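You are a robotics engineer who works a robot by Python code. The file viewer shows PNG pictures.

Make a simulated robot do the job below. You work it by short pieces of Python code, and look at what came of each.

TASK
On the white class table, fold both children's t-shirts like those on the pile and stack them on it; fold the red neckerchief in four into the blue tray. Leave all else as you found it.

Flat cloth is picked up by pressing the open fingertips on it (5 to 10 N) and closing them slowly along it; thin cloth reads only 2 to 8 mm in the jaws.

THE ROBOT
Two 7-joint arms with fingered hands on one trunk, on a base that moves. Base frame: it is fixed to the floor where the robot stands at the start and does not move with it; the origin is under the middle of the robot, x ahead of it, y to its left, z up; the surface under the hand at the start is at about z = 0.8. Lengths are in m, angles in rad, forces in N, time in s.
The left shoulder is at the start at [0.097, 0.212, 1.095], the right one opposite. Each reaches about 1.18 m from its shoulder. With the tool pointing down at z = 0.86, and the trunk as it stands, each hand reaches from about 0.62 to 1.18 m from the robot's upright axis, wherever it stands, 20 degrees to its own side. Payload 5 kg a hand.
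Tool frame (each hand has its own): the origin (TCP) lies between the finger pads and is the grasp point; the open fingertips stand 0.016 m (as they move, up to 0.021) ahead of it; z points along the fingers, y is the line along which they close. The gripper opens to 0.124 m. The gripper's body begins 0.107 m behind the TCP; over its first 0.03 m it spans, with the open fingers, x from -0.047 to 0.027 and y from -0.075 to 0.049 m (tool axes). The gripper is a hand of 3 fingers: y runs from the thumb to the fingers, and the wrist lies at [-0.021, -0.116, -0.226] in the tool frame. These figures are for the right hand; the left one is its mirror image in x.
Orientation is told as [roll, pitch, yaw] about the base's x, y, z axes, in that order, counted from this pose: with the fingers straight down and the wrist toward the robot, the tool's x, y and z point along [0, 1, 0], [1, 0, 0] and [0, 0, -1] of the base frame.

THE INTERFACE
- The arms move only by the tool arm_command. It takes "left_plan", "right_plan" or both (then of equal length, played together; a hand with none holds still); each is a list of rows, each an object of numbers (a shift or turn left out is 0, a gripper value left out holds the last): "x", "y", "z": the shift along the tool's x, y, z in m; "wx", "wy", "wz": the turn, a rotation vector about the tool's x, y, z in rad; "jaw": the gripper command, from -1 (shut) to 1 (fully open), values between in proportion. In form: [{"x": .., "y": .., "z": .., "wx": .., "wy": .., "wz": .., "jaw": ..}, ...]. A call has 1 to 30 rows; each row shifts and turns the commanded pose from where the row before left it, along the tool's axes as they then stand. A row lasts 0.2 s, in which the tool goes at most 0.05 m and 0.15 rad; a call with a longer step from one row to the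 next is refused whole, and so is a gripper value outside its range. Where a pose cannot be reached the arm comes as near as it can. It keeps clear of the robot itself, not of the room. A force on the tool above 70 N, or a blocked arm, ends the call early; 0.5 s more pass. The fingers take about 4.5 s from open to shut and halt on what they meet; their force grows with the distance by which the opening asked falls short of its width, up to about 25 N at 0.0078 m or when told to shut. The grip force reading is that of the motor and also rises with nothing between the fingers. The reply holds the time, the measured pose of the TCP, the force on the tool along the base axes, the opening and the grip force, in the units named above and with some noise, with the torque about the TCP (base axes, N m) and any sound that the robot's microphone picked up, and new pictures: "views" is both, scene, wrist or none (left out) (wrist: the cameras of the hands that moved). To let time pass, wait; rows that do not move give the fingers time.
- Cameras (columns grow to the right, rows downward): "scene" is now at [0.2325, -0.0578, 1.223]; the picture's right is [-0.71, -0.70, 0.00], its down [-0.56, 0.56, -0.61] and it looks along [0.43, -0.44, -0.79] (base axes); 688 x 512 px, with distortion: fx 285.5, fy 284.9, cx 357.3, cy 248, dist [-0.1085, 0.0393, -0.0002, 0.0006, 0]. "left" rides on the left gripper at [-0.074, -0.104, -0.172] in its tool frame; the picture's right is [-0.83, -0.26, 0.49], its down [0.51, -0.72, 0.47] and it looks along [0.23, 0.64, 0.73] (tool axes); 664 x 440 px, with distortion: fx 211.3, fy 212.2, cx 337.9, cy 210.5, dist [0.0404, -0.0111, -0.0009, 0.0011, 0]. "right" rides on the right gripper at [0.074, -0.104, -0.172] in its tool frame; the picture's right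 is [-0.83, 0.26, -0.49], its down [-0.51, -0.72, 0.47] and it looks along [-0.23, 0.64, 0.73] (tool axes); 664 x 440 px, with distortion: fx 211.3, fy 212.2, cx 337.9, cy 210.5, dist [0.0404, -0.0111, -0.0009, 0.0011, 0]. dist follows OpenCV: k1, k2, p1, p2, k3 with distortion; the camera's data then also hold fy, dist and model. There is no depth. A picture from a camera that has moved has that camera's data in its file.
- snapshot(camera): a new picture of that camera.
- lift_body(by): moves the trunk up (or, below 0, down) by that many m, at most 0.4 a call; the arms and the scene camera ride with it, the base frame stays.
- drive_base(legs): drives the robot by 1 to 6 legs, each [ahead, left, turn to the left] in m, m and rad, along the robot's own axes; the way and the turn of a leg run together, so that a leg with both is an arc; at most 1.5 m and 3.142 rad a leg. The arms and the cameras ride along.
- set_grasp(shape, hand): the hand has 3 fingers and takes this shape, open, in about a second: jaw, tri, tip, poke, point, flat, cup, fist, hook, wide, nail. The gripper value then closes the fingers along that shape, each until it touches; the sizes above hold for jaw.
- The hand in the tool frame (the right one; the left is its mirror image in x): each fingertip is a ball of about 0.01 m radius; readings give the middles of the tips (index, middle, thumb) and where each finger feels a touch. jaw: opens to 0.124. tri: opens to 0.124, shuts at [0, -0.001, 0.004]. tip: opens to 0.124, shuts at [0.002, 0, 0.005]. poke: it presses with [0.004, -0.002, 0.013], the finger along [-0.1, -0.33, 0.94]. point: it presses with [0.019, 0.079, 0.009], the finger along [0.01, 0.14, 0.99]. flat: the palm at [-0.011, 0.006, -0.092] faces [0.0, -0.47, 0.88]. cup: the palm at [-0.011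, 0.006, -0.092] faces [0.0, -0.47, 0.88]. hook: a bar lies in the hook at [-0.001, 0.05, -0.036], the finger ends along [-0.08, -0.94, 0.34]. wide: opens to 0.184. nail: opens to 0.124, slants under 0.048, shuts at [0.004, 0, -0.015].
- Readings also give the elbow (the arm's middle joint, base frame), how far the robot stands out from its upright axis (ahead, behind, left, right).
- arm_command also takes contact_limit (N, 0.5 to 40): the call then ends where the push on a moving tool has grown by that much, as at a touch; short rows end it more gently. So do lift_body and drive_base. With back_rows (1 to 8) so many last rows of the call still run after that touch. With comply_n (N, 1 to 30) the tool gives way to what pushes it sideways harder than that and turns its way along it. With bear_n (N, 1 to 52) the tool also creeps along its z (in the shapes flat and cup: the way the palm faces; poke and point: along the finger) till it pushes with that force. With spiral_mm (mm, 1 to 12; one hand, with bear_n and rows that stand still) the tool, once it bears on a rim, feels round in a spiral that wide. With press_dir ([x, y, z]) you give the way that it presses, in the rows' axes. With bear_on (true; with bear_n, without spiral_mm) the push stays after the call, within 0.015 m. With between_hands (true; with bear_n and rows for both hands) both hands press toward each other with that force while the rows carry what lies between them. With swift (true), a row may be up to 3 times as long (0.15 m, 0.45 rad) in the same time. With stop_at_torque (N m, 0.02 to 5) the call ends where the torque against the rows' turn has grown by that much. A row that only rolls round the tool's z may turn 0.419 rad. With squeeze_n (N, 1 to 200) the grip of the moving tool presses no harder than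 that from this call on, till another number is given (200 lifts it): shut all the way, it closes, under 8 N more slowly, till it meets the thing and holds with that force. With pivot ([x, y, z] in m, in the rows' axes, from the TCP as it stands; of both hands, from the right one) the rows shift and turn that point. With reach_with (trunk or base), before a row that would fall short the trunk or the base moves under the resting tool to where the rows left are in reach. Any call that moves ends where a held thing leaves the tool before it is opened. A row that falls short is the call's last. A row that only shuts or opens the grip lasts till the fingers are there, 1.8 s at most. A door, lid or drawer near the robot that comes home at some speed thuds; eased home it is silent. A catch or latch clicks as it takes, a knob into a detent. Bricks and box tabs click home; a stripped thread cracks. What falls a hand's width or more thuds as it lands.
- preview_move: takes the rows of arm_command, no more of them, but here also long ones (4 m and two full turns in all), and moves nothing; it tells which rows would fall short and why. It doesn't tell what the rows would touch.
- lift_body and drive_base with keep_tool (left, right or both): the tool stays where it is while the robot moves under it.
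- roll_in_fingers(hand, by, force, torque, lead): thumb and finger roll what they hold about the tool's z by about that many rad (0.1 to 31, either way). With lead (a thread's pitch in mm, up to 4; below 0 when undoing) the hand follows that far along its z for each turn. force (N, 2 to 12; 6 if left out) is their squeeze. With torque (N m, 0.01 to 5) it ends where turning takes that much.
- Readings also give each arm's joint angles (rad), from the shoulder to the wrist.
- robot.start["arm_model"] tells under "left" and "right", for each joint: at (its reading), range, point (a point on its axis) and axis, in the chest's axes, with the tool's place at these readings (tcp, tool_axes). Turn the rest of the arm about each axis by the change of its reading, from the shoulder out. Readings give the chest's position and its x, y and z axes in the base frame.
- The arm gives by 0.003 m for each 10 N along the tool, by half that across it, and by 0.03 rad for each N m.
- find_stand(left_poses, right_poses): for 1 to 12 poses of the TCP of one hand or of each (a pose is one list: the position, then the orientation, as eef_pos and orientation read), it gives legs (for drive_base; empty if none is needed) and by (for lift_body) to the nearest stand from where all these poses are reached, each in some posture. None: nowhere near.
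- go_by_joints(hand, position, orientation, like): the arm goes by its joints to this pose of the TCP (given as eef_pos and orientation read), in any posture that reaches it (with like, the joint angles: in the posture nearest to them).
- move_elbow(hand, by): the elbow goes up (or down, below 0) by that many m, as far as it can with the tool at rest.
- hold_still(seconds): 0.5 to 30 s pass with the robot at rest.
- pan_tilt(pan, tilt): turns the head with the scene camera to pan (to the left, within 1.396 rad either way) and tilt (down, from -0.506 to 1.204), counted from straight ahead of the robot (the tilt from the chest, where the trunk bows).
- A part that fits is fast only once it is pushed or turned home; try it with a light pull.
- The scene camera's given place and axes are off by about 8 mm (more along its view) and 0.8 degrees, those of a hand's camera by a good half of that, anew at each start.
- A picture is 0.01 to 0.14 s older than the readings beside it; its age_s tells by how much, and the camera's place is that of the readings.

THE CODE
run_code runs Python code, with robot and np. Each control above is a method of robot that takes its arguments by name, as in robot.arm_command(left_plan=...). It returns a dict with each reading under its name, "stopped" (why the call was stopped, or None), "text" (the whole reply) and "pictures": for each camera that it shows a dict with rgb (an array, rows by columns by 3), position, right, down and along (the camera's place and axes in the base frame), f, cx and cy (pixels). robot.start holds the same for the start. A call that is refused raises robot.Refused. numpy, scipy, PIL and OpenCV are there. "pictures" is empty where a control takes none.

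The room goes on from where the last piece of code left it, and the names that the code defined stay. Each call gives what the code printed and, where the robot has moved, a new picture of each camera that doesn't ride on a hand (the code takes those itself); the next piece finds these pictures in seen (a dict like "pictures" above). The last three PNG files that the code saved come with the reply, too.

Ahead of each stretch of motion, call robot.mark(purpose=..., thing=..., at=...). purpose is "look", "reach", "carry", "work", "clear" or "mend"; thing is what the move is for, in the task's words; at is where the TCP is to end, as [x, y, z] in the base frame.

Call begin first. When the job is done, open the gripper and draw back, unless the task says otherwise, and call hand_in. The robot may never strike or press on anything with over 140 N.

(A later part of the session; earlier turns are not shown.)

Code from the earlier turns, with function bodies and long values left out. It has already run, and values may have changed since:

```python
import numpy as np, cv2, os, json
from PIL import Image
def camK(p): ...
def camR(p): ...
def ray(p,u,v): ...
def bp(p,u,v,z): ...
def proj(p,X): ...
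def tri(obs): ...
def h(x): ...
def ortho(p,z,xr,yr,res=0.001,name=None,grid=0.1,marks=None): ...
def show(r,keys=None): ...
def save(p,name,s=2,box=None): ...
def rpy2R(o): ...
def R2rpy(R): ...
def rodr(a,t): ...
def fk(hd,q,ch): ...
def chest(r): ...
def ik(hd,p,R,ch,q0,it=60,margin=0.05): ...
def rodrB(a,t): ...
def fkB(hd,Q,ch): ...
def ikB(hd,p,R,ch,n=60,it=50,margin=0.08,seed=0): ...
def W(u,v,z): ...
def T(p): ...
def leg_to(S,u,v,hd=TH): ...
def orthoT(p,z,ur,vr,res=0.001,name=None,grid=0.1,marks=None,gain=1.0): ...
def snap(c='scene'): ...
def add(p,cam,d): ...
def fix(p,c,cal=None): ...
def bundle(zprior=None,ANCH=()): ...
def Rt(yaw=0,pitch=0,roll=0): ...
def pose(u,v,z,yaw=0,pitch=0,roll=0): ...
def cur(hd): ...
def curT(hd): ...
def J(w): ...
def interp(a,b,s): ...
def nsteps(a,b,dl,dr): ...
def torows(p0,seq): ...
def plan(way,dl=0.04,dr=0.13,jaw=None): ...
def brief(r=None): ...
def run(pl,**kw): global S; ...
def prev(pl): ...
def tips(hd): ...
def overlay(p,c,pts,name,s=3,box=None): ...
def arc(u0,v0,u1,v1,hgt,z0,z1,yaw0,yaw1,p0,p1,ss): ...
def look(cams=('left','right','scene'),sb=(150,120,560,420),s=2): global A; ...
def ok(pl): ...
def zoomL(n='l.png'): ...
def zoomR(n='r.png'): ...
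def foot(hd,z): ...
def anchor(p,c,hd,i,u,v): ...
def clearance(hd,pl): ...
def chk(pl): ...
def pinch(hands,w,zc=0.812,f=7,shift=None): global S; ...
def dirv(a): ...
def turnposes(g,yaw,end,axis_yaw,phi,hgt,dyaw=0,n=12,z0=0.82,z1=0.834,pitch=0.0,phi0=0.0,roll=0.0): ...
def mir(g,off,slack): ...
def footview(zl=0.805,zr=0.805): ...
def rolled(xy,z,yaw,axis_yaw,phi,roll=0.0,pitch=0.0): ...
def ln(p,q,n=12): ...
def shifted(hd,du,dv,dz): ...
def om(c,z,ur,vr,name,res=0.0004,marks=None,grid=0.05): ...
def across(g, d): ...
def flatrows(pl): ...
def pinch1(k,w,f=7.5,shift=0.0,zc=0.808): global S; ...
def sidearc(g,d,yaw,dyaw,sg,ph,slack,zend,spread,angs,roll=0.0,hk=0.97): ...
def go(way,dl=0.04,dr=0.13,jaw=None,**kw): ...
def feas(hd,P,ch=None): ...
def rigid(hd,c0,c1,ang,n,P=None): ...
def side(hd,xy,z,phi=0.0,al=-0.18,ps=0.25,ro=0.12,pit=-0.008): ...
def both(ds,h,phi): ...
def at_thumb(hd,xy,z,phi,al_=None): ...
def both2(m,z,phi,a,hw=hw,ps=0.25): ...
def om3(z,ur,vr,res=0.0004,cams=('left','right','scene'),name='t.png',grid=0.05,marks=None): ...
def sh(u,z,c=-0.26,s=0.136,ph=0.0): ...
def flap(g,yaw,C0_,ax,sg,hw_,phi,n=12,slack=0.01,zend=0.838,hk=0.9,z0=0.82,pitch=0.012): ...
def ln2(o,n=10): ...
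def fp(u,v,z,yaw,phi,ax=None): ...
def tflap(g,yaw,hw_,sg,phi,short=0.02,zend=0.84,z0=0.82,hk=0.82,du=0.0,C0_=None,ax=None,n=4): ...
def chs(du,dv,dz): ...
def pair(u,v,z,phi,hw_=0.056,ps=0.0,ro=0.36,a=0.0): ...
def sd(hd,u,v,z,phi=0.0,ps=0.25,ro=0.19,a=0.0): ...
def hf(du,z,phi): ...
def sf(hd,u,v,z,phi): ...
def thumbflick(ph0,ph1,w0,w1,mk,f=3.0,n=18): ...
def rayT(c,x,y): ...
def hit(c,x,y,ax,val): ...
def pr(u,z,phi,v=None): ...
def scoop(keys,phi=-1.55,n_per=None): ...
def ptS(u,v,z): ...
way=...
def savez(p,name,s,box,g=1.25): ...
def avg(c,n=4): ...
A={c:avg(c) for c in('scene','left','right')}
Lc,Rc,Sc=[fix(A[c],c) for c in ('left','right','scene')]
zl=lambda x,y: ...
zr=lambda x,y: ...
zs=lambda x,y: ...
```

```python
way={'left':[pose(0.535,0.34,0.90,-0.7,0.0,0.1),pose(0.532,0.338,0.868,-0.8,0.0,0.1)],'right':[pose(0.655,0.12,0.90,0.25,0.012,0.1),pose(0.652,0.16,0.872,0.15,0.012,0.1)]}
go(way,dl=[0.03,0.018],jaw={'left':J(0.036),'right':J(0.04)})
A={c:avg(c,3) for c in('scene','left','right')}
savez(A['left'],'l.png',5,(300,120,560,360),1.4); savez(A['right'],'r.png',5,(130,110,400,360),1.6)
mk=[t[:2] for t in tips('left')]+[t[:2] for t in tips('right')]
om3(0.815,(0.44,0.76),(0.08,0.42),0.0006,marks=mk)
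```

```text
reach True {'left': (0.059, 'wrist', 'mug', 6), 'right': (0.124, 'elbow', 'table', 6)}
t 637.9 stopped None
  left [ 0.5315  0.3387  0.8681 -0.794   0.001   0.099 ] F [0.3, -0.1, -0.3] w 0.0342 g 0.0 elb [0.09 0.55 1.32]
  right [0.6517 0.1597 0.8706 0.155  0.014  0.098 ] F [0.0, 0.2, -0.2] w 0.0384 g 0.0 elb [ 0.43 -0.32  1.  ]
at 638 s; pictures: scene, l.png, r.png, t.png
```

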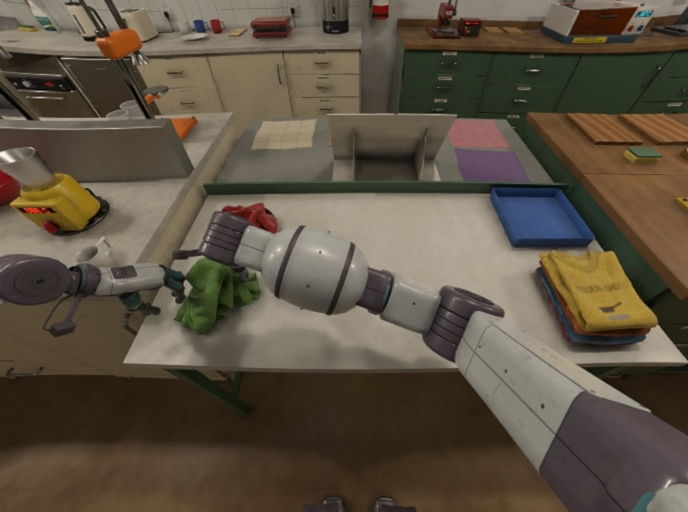

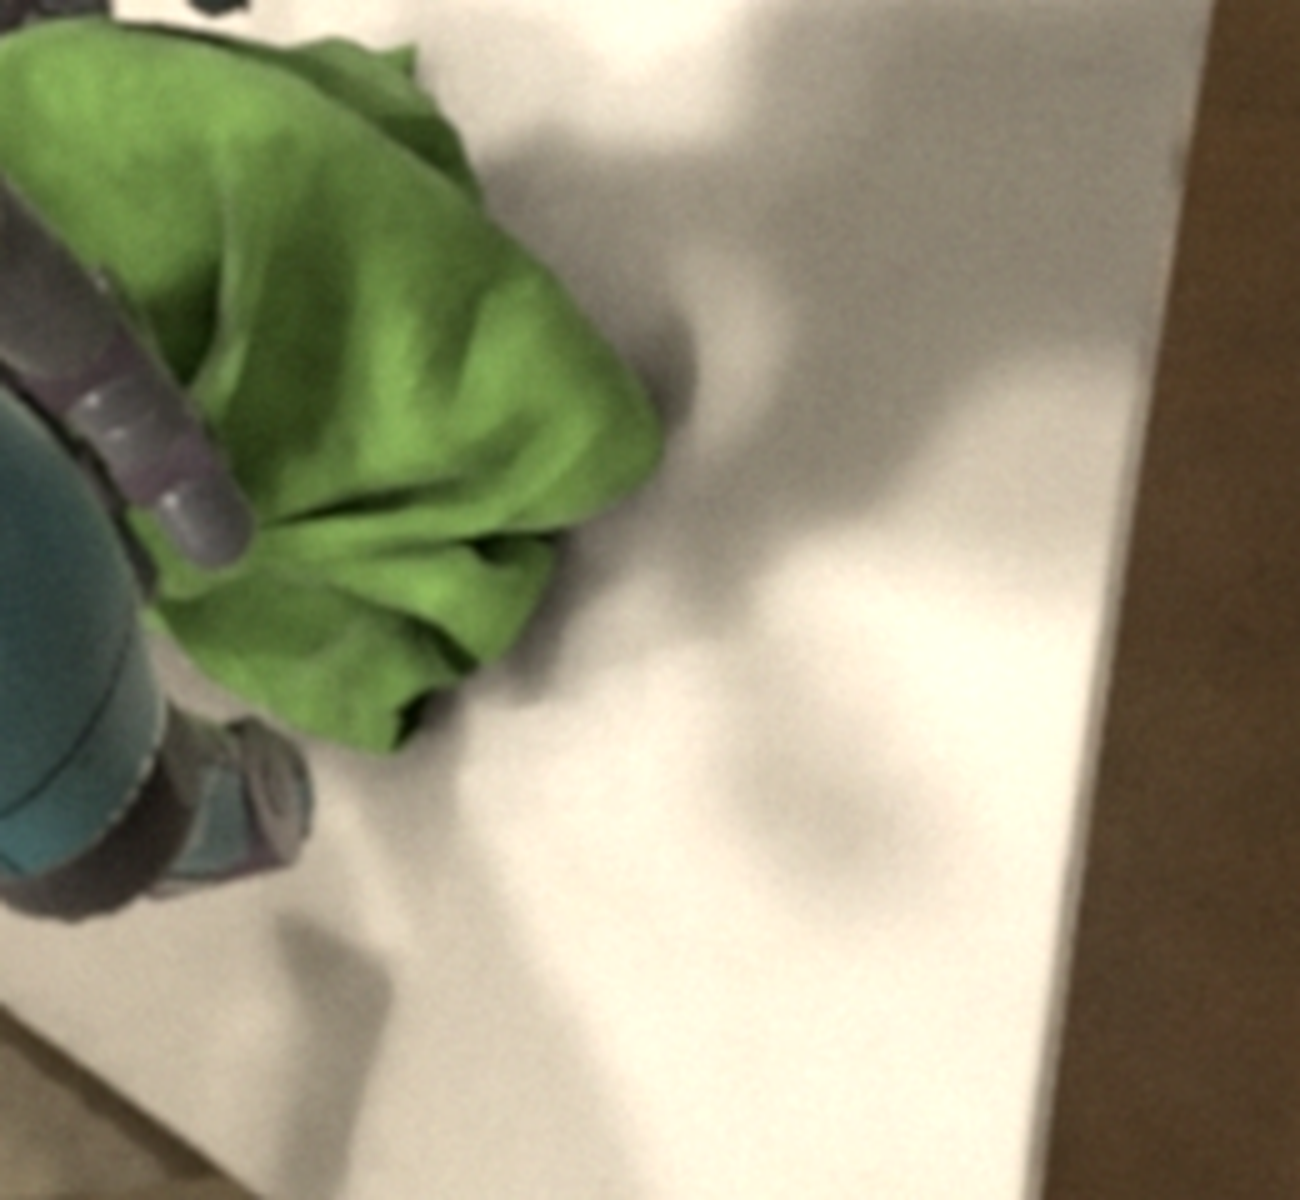

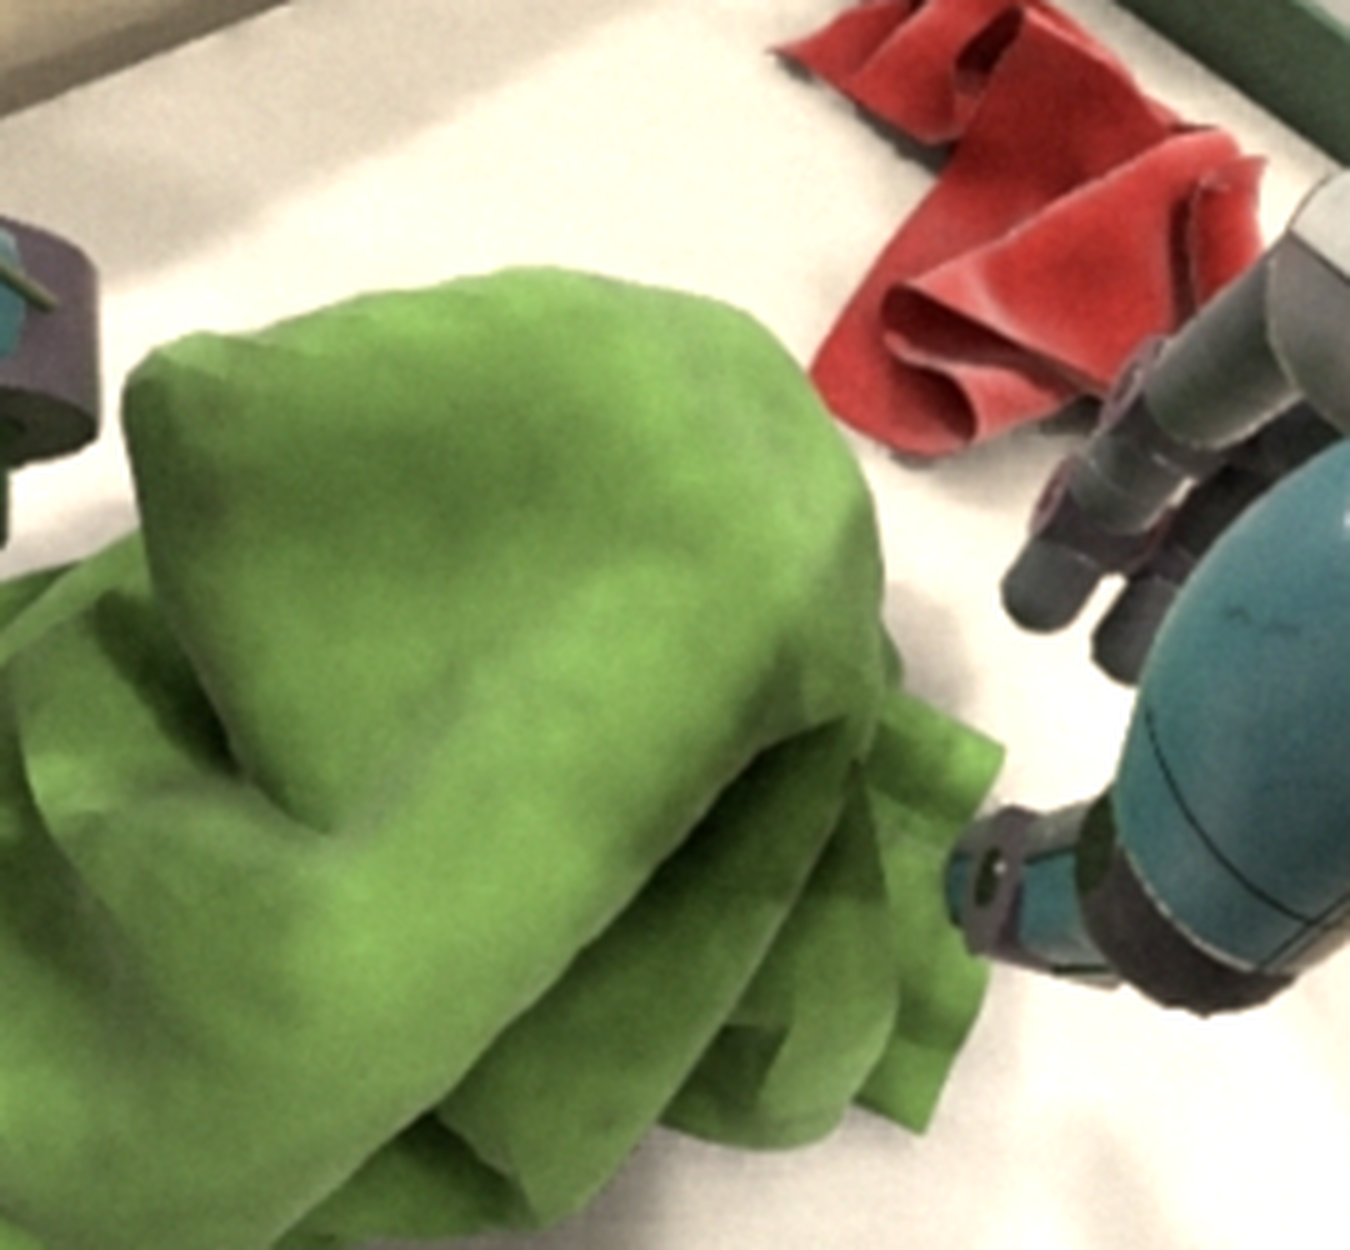

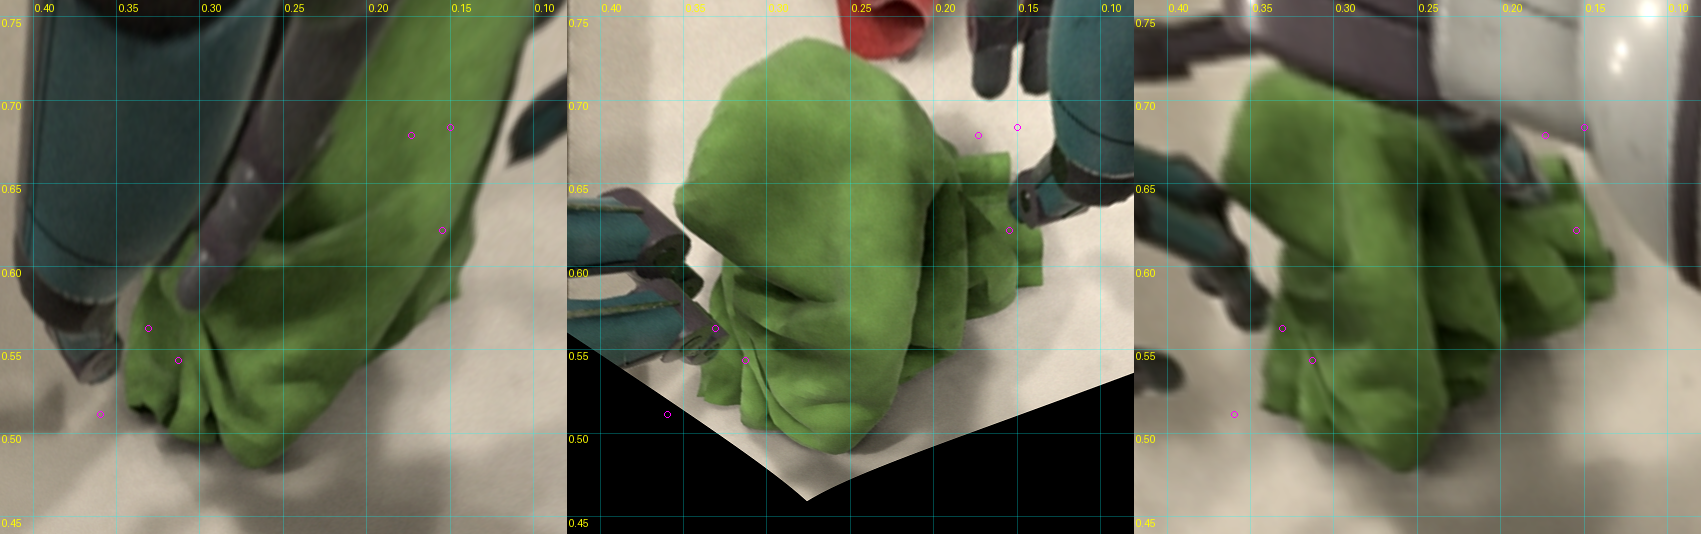

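```python
go({'left':[pose(0.538,0.335,0.835,-0.85,0.0,0.1)],'right':[pose(0.648,0.171,0.838,0.15,0.012,0.1)]},dl=0.014)
pinch(['left','right'],0.038,zc=0.812,f=5)
robot.mark(purpose='carry',thing='green t-shirt',at=[float(x) for x in W(0.65,0.05,1.3)])
go({'left':[pose(0.535,0.325,0.88,-0.85,0.0,0.1),pose(0.55,0.28,0.98,-0.8,0.0,0.05)],'right':[pose(0.648,0.16,0.88,0.2,0.012,0.1),pose(0.635,0.06,0.98,0.4,0.0,0.1)]},dl=[0.018,0.028])
look(['left','right']); save(A['scene'],'a.png',4,(120,150,380,380))
```

```text
reach True {'left': (0.044, 'wrist', 'mug', 2), 'right': (0.112, 'elbow', 'table', 2)}
t 639.2 stopped None
  left [ 0.5374  0.3346  0.8348 -0.852   0.      0.101 ] F [0.5, 0.2, 0.0] w 0.0342 g 0.0 elb [0.11 0.55 1.3 ]
  right [0.6476 0.1717 0.8383 0.146  0.014  0.098 ] F [0.2, -0.2, 0.5] w 0.0384 g 0.1 elb [ 0.42 -0.31  0.99]
t 641.3 stopped stopped in row 7 (right hand): the force on the tool changed by as much as was asked; the commanded pose now lies on the row's line, as far along as the tool got
  left [ 0.5378  0.335   0.8192 -0.852  -0.004   0.1   ] F [0.3, 0.7, 1.4] w 0.035 g 0.0 elb [0.12 0.55 1.29]
  right [0.648  0.1709 0.8191 0.146  0.016  0.098 ] F [0.2, -0.3, 1.6] w 0.0403 g 0.0 elb [ 0.42 -0.31  0.98]
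t 646.5 stopped None
  left [ 0.5385  0.3349  0.8164 -0.852  -0.002   0.101 ] F [1.4, 0.4, 4.0] w 0.0 g 25.2 elb [0.12 0.55 1.29]
  right [0.6474 0.1714 0.8197 0.146  0.014  0.099 ] F [-0.5, 0.2, 5.5] w 0.0 g 24.9 elb [ 0.42 -0.31  0.98]
reach True {'left': (0.045, 'wrist', 'mug', 0), 'right': (0.11, 'elbow', 'table', 0)}
t 649.1 stopped None
  left [ 0.5497  0.2792  0.9775 -0.807   0.004   0.049 ] F [0.5, 0.2, -0.7] w 0.0 g 24.6 elb [0.09 0.56 1.32]
  right [ 0.6348  0.0587  0.9776  0.399  -0.004   0.104 ] F [0.0, -0.3, -0.1] w 0.0 g 25.1 elb [ 0.45 -0.43  1.03]
at 650 s; pictures: scene, l.png, r.png, a.png
```

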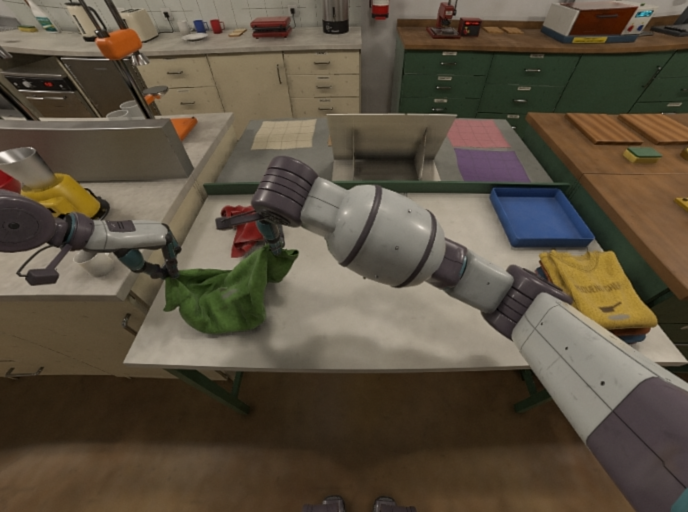

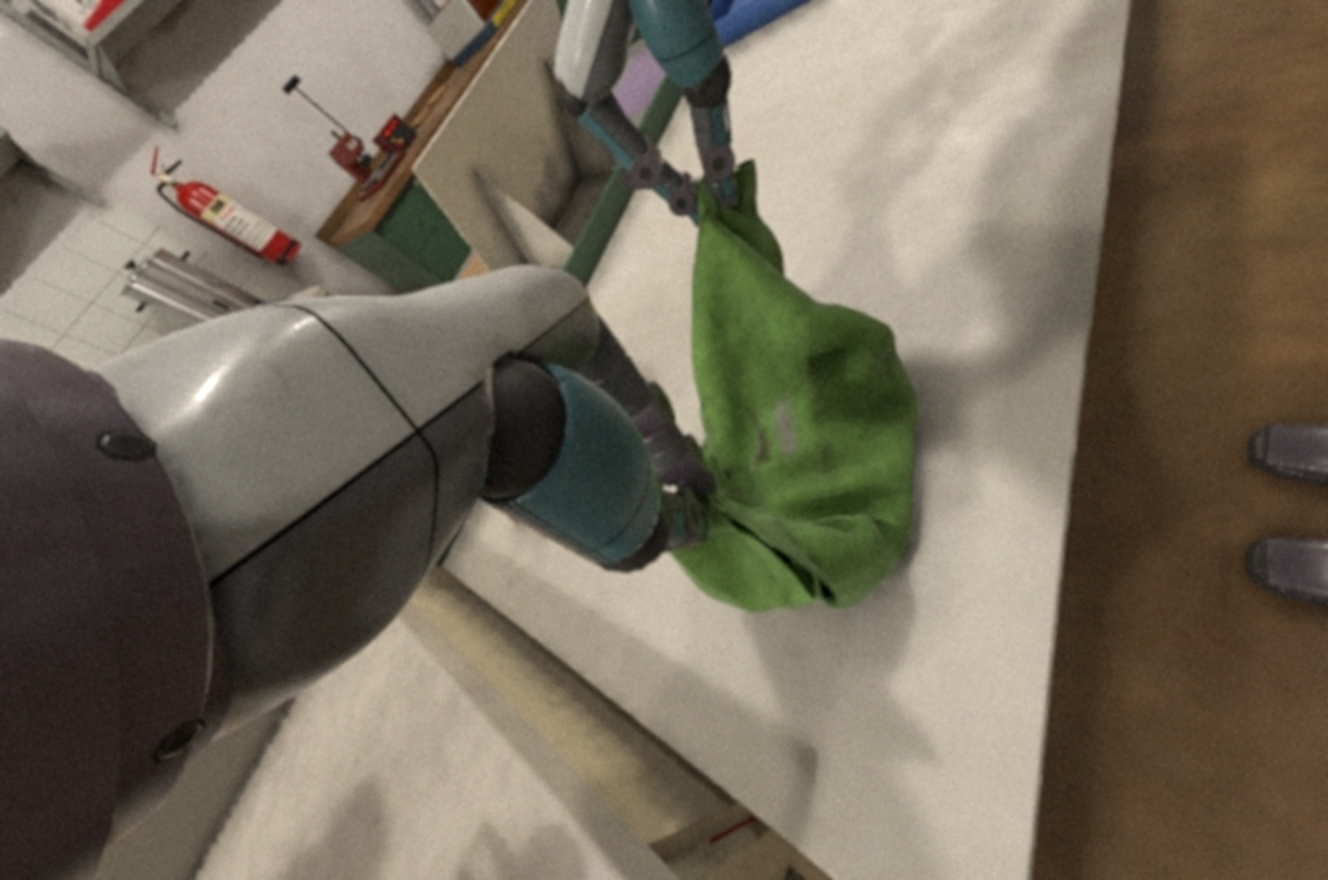

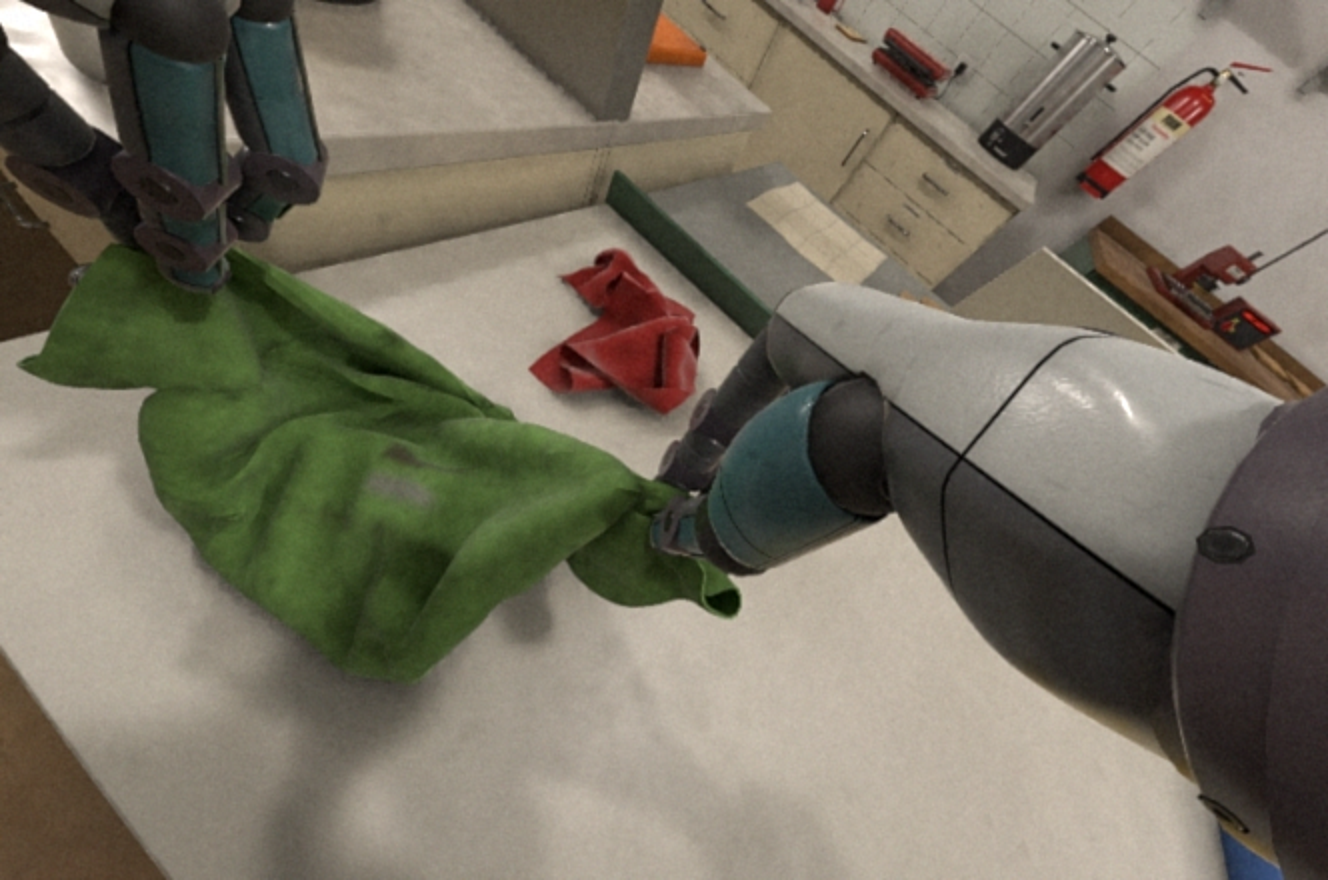

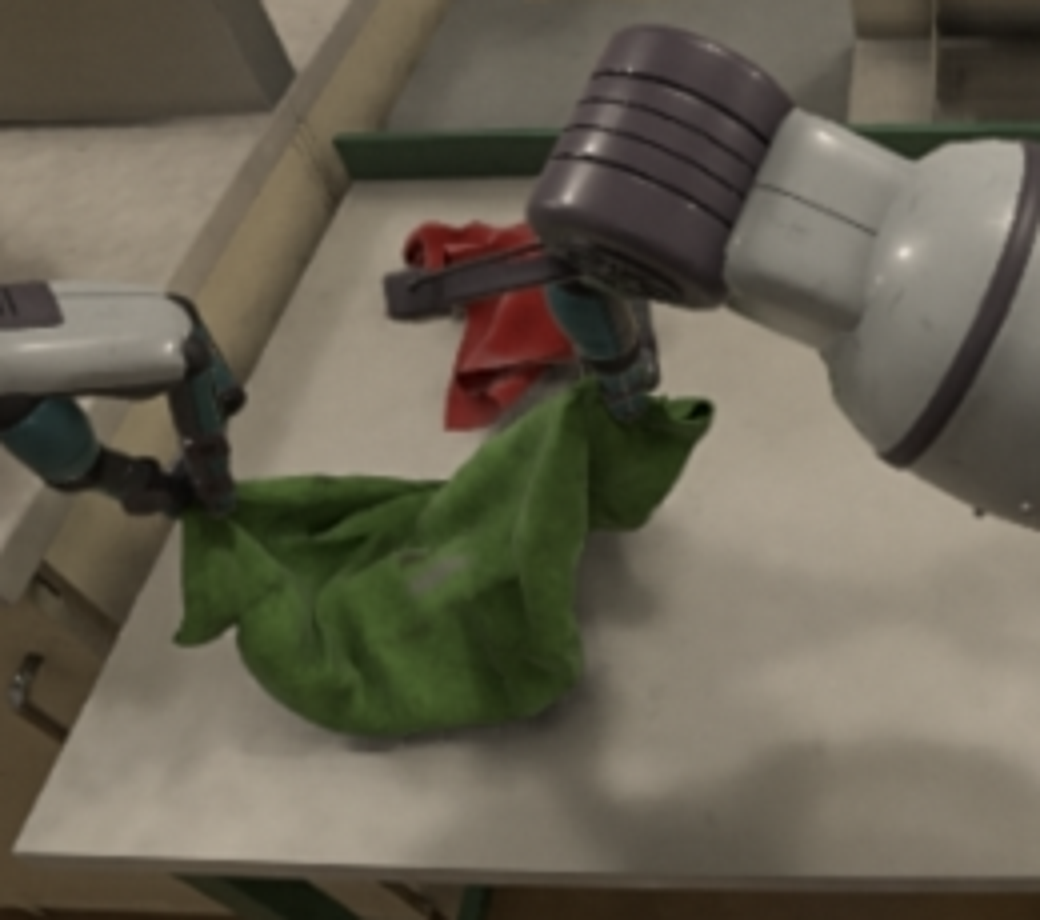

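```python
way={'left':[pose(0.60,0.20,1.13,-0.8,-0.05,0.0),pose(0.70,0.06,1.27,-0.8,-0.15,-0.05),pose(0.76,0.0,1.33,-0.8,-0.2,-0.1)],
     'right':[pose(0.65,-0.06,1.13,0.5,-0.05,0.1),pose(0.72,-0.24,1.27,0.55,-0.15,0.1),pose(0.76,-0.33,1.33,0.6,-0.2,0.1)]}
go(way,dl=0.032)
look(['left','right']); save(A['scene'],'a.png',4,(200,60,500,330))
```

```text
reach True {'left': (0.18, 'wrist', 'mug', 0), 'right': (0.162, 'elbow', 'table', 0)}
t 655.5 stopped None
  left [ 0.7617  0.003   1.3295 -0.798  -0.197  -0.096 ] F [0.7, -0.2, -0.5] w 0.0 g 24.8 elb [0.41 0.42 1.32]
  right [ 0.7616 -0.327   1.331   0.602  -0.197   0.092 ] F [0.8, 0.2, -0.3] w 0.0 g 24.9 elb [ 0.43 -0.65  1.21]
at 656 s; pictures: scene, l.png, r.png, a.png
```

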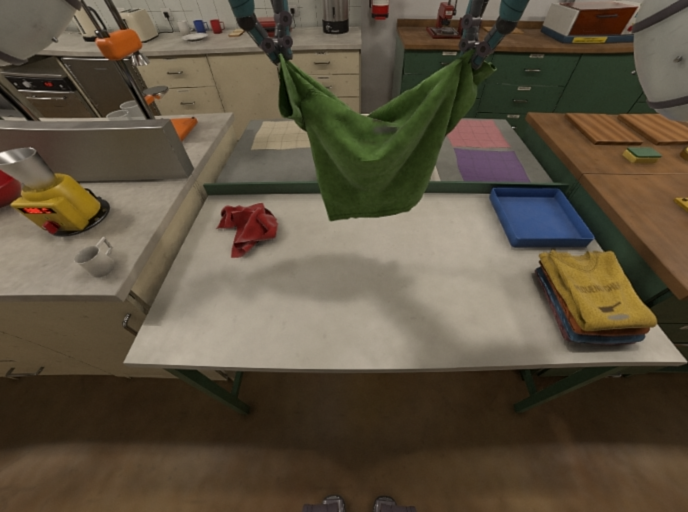

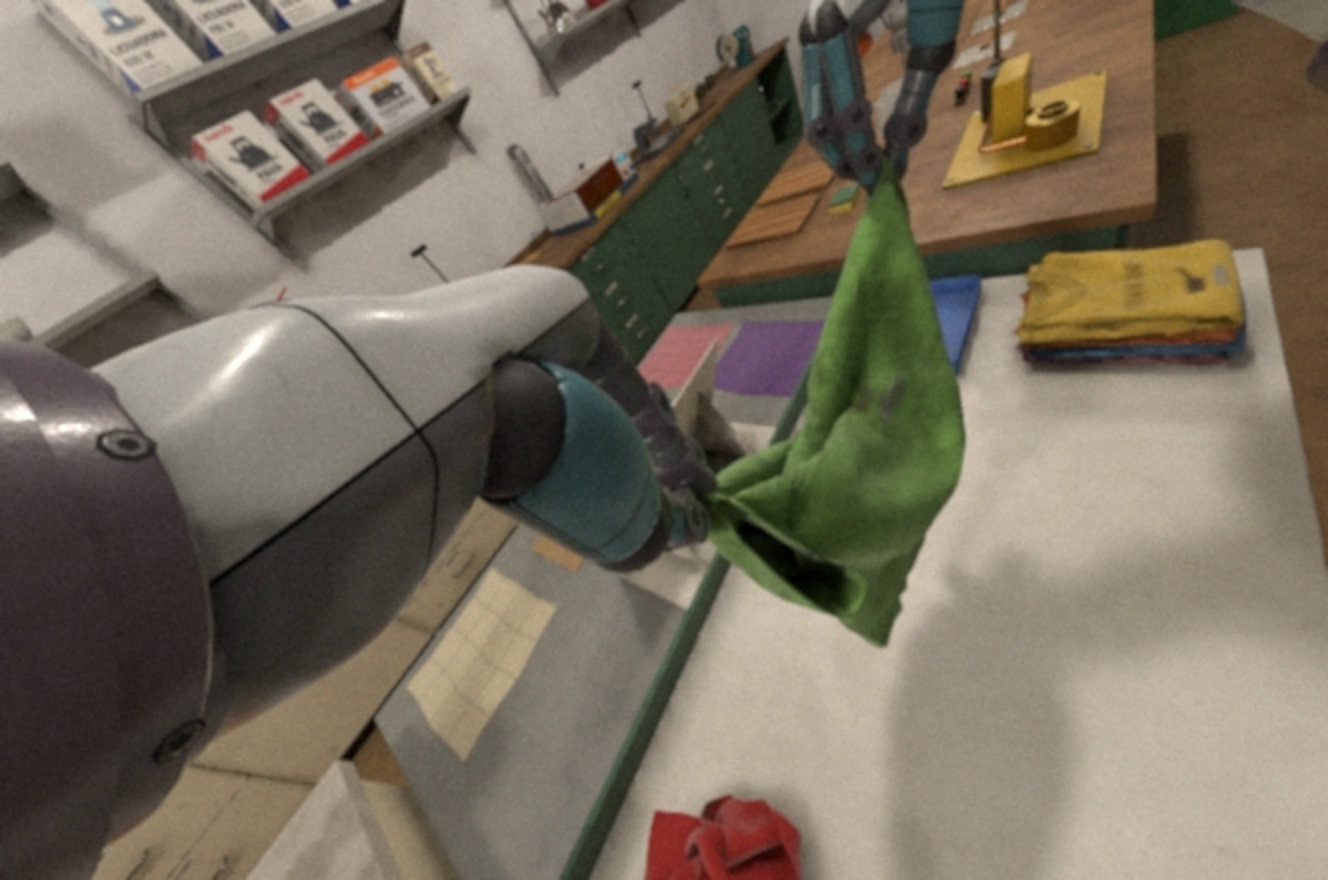

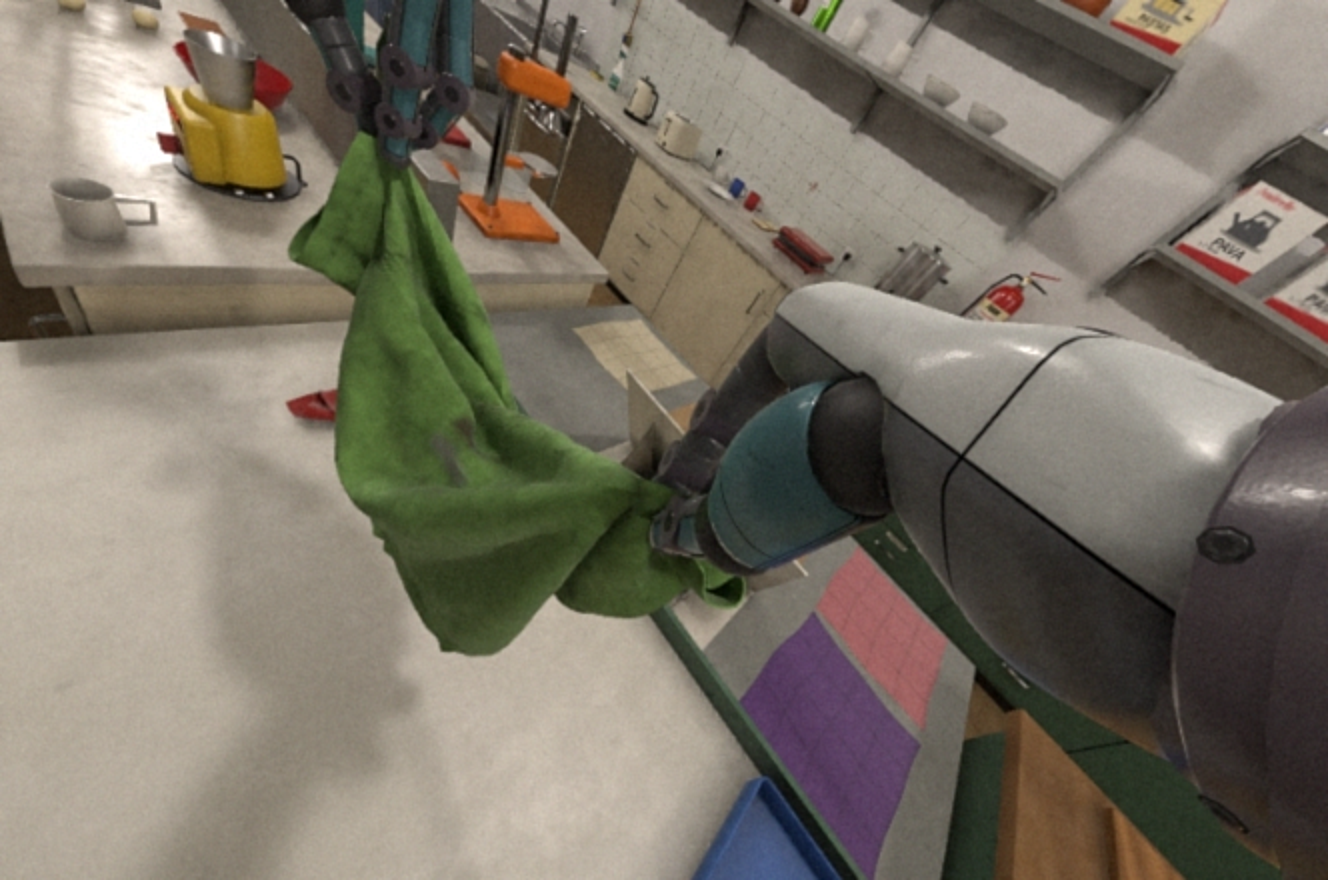

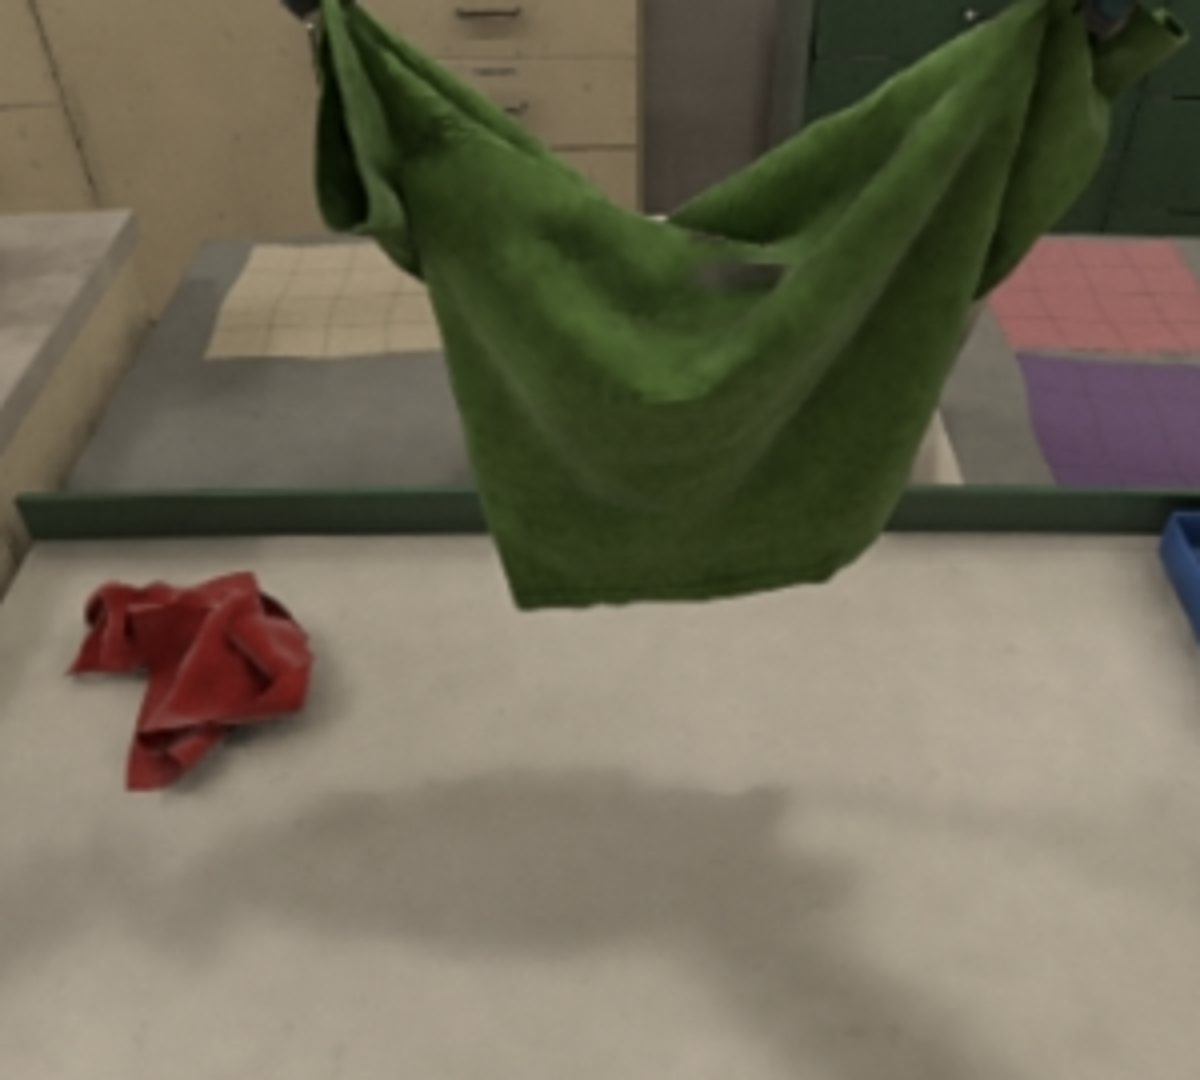

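```python
def cf(u,z,s,c=-0.19,ph=0.0): return pose(u,c+s,z,-0.85,-0.1,-0.05+ph*0.7), pose(u,c-s,z,0.55,-0.1-ph*0.8,0.1-ph*0.4)
P=[cf(0.86,1.29,0.205)]
go({'left':[p[0] for p in P],'right':[p[1] for p in P]},dl=0.028)
P=[cf(0.86,1.29,0.25)]
go({'left':[p[0] for p in P],'right':[p[1] for p in P]},dl=0.005,contact_limit=1.5)
look(['left','right']); save(A['scene'],'a.png',4,(200,40,540,300))
```

```text
reach True {'left': (0.236, 'elbow', 'mug', 0), 'right': (0.269, 'elbow', 'pile', 0)}
t 660.4 stopped None
  left [ 0.8613  0.0129  1.2891 -0.849  -0.099  -0.052 ] F [0.3, -0.3, -0.5] w 0.0 g 24.8 elb [0.46 0.37 1.32]
  right [ 0.8612 -0.3953  1.2888  0.553  -0.099   0.105 ] F [0.4, 0.5, 0.1] w 0.0 g 25.0 elb [ 0.45 -0.63  1.22]
reach True {'left': (0.241, 'elbow', 'mug', 9), 'right': (0.28, 'elbow', 'pile', 0)}
t 662.7 stopped stopped in row 7 (right hand): the force on the tool changed by as much as was asked; the commanded pose now lies on the row's line, as far along as the tool got
  left [ 0.8605  0.0377  1.2886 -0.849  -0.099  -0.052 ] F [-0.2, -0.6, -0.2] w 0.0 g 25.0 elb [0.45 0.38 1.32]
  right [ 0.861  -0.4194  1.2887  0.553  -0.099   0.105 ] F [0.6, 0.5, -0.1] w 0.0 g 24.4 elb [ 0.44 -0.64  1.22]
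at 663 s; pictures: scene, l.png, r.png, a.png
```

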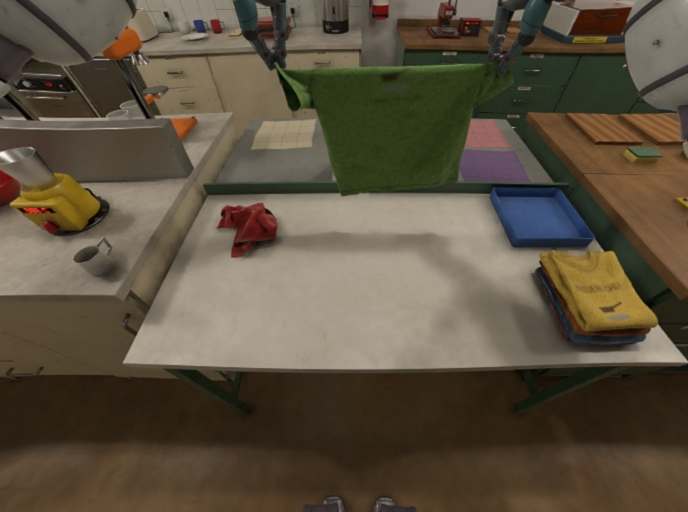

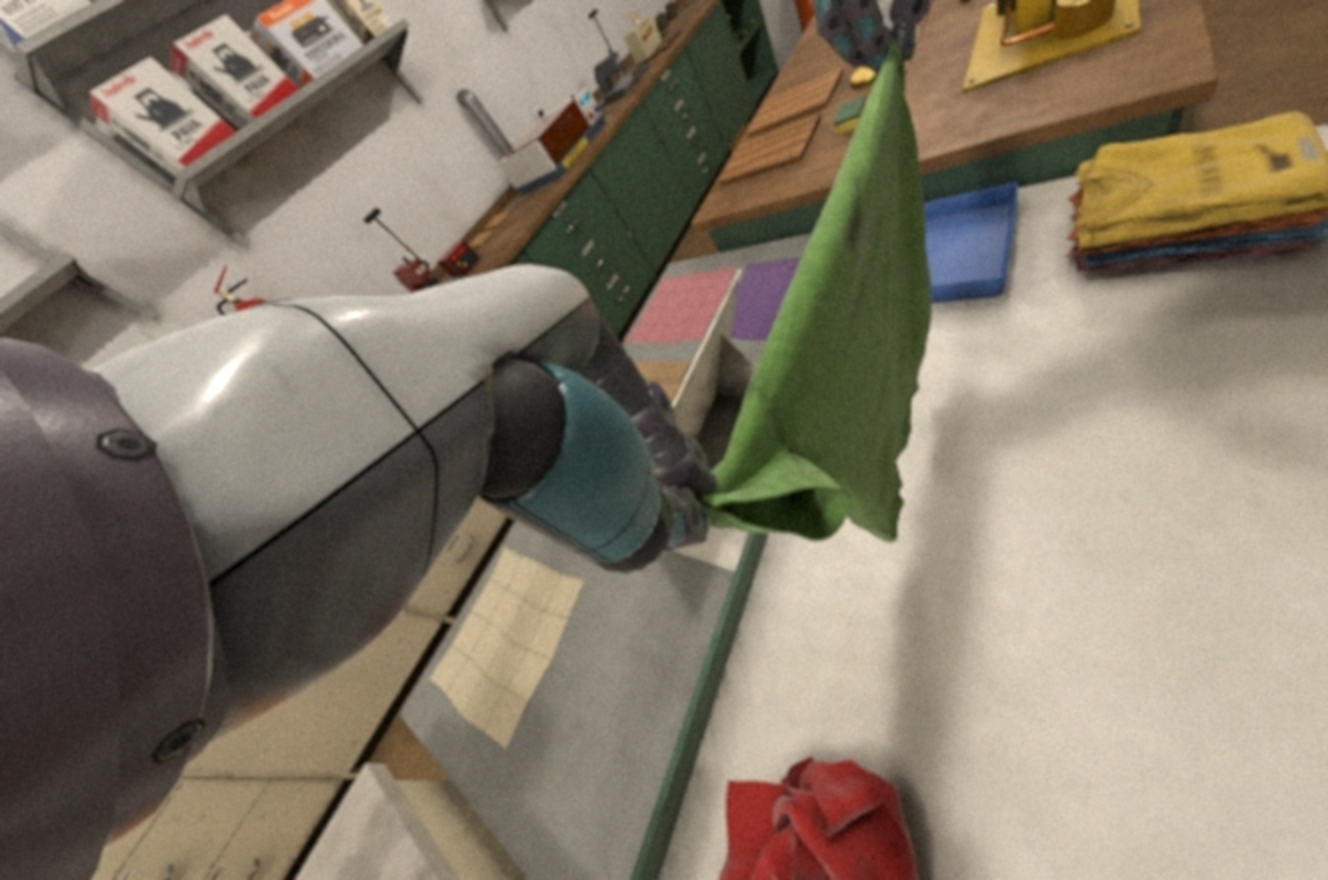

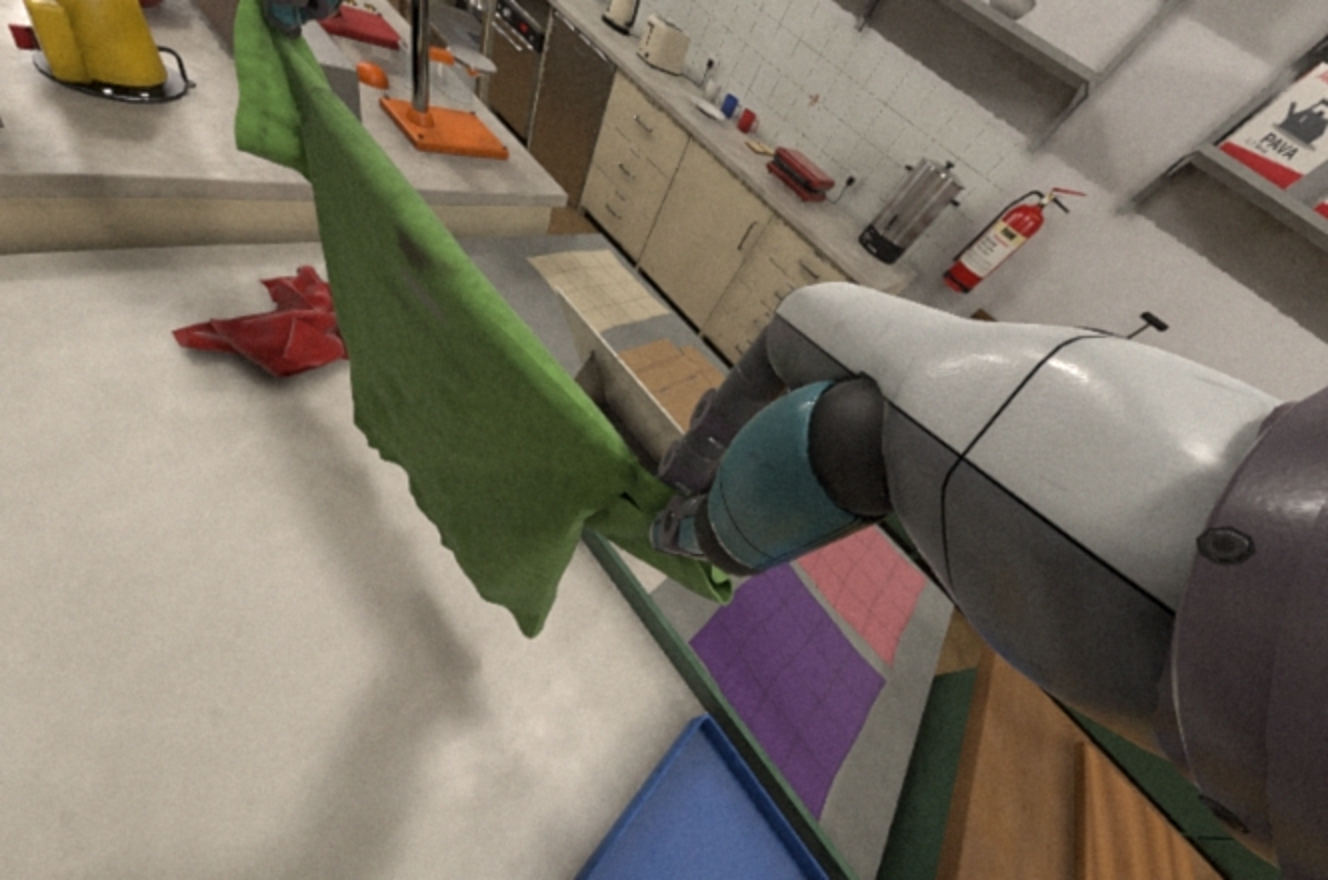

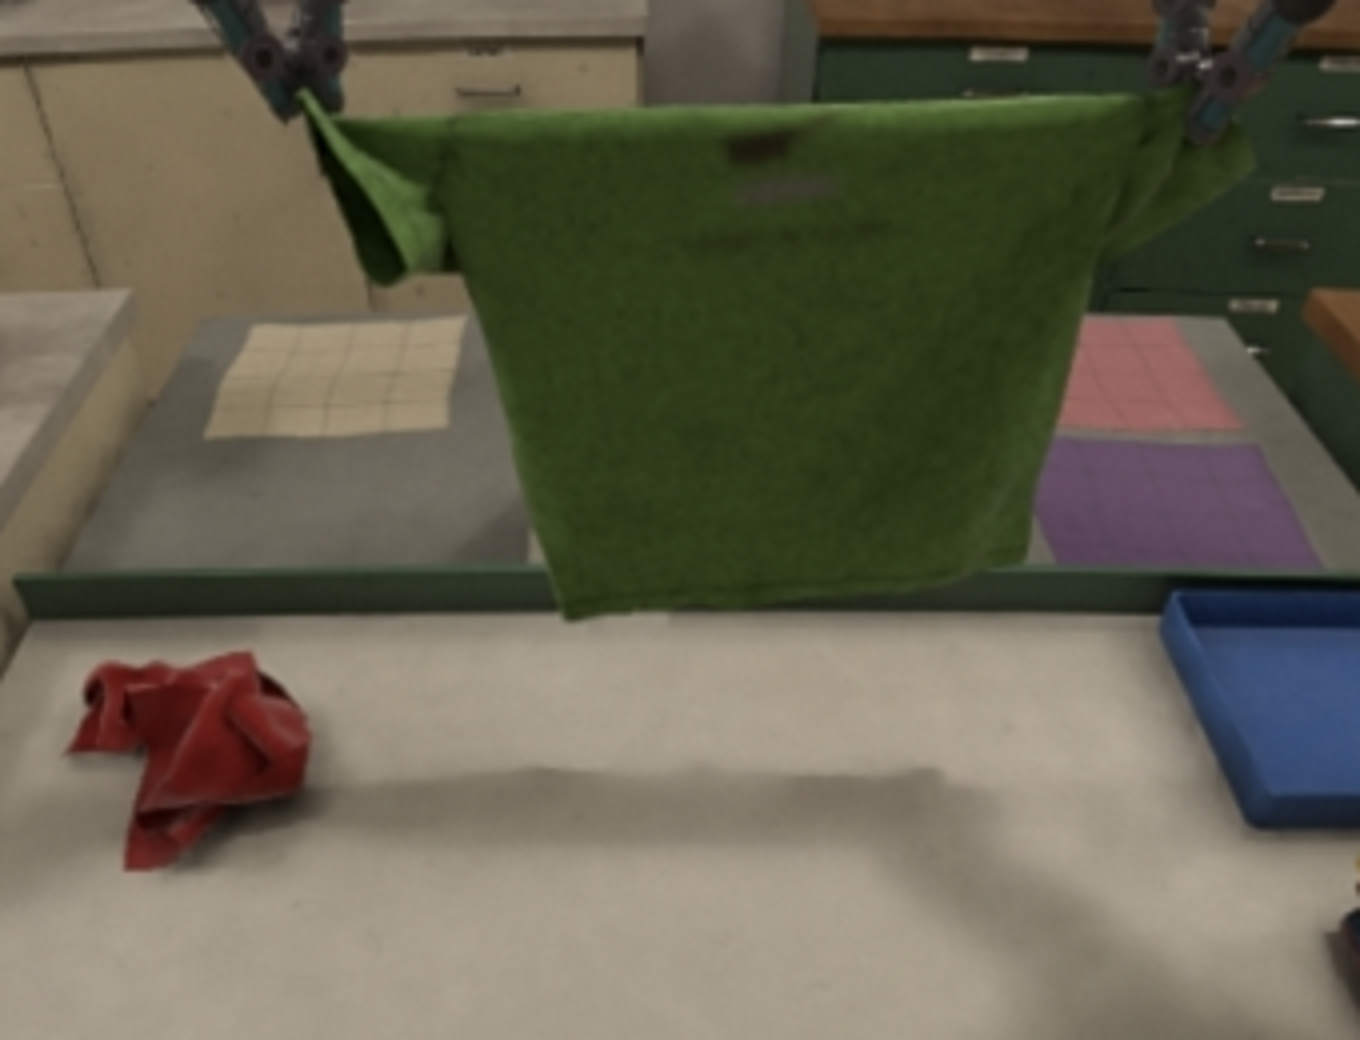

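```python
brief()
Lc,Rc,Sc=[fix(A[c],c) for c in ('left','right','scene')]
for nm,o in (('hemL',[(Lc,446,270),(Rc,177,208),(Sc,200+568/4,40+618/4)]),('hemR',[(Rc,265,318),(Sc,200+1027/4,40+558/4)]),('pan',[(Lc,427,118),(Rc,205,124),(Sc,200+757/4,40+150/4)])):
    X,e=tri(o); print(nm,T(X).round(3),e)
```

```text
t 662.7 stopped stopped in row 7 (right hand): the force on the tool changed by as much as was asked; the commanded pose now lies on the row's line, as far along as the tool got
  left [ 0.8605  0.0377  1.2886 -0.849  -0.099  -0.052 ] F [-0.2, -0.6, -0.2] w 0.0 g 25.0 elb [0.45 0.38 1.32]
  right [ 0.861  -0.4194  1.2887  0.553  -0.099   0.105 ] F [0.6, 0.5, -0.1] w 0.0 g 24.4 elb [ 0.44 -0.64  1.22]
hemL [ 0.833 -0.081  0.961] [0.0018, 0.0017, 0.0017]
hemR [ 0.851 -0.399  1.   ] [0.0025, 0.0025]
pan [ 0.842 -0.189  1.26 ] [0.0036, 0.0025, 0.0025]
at 663 s; pictures: none, as the robot has not moved
```

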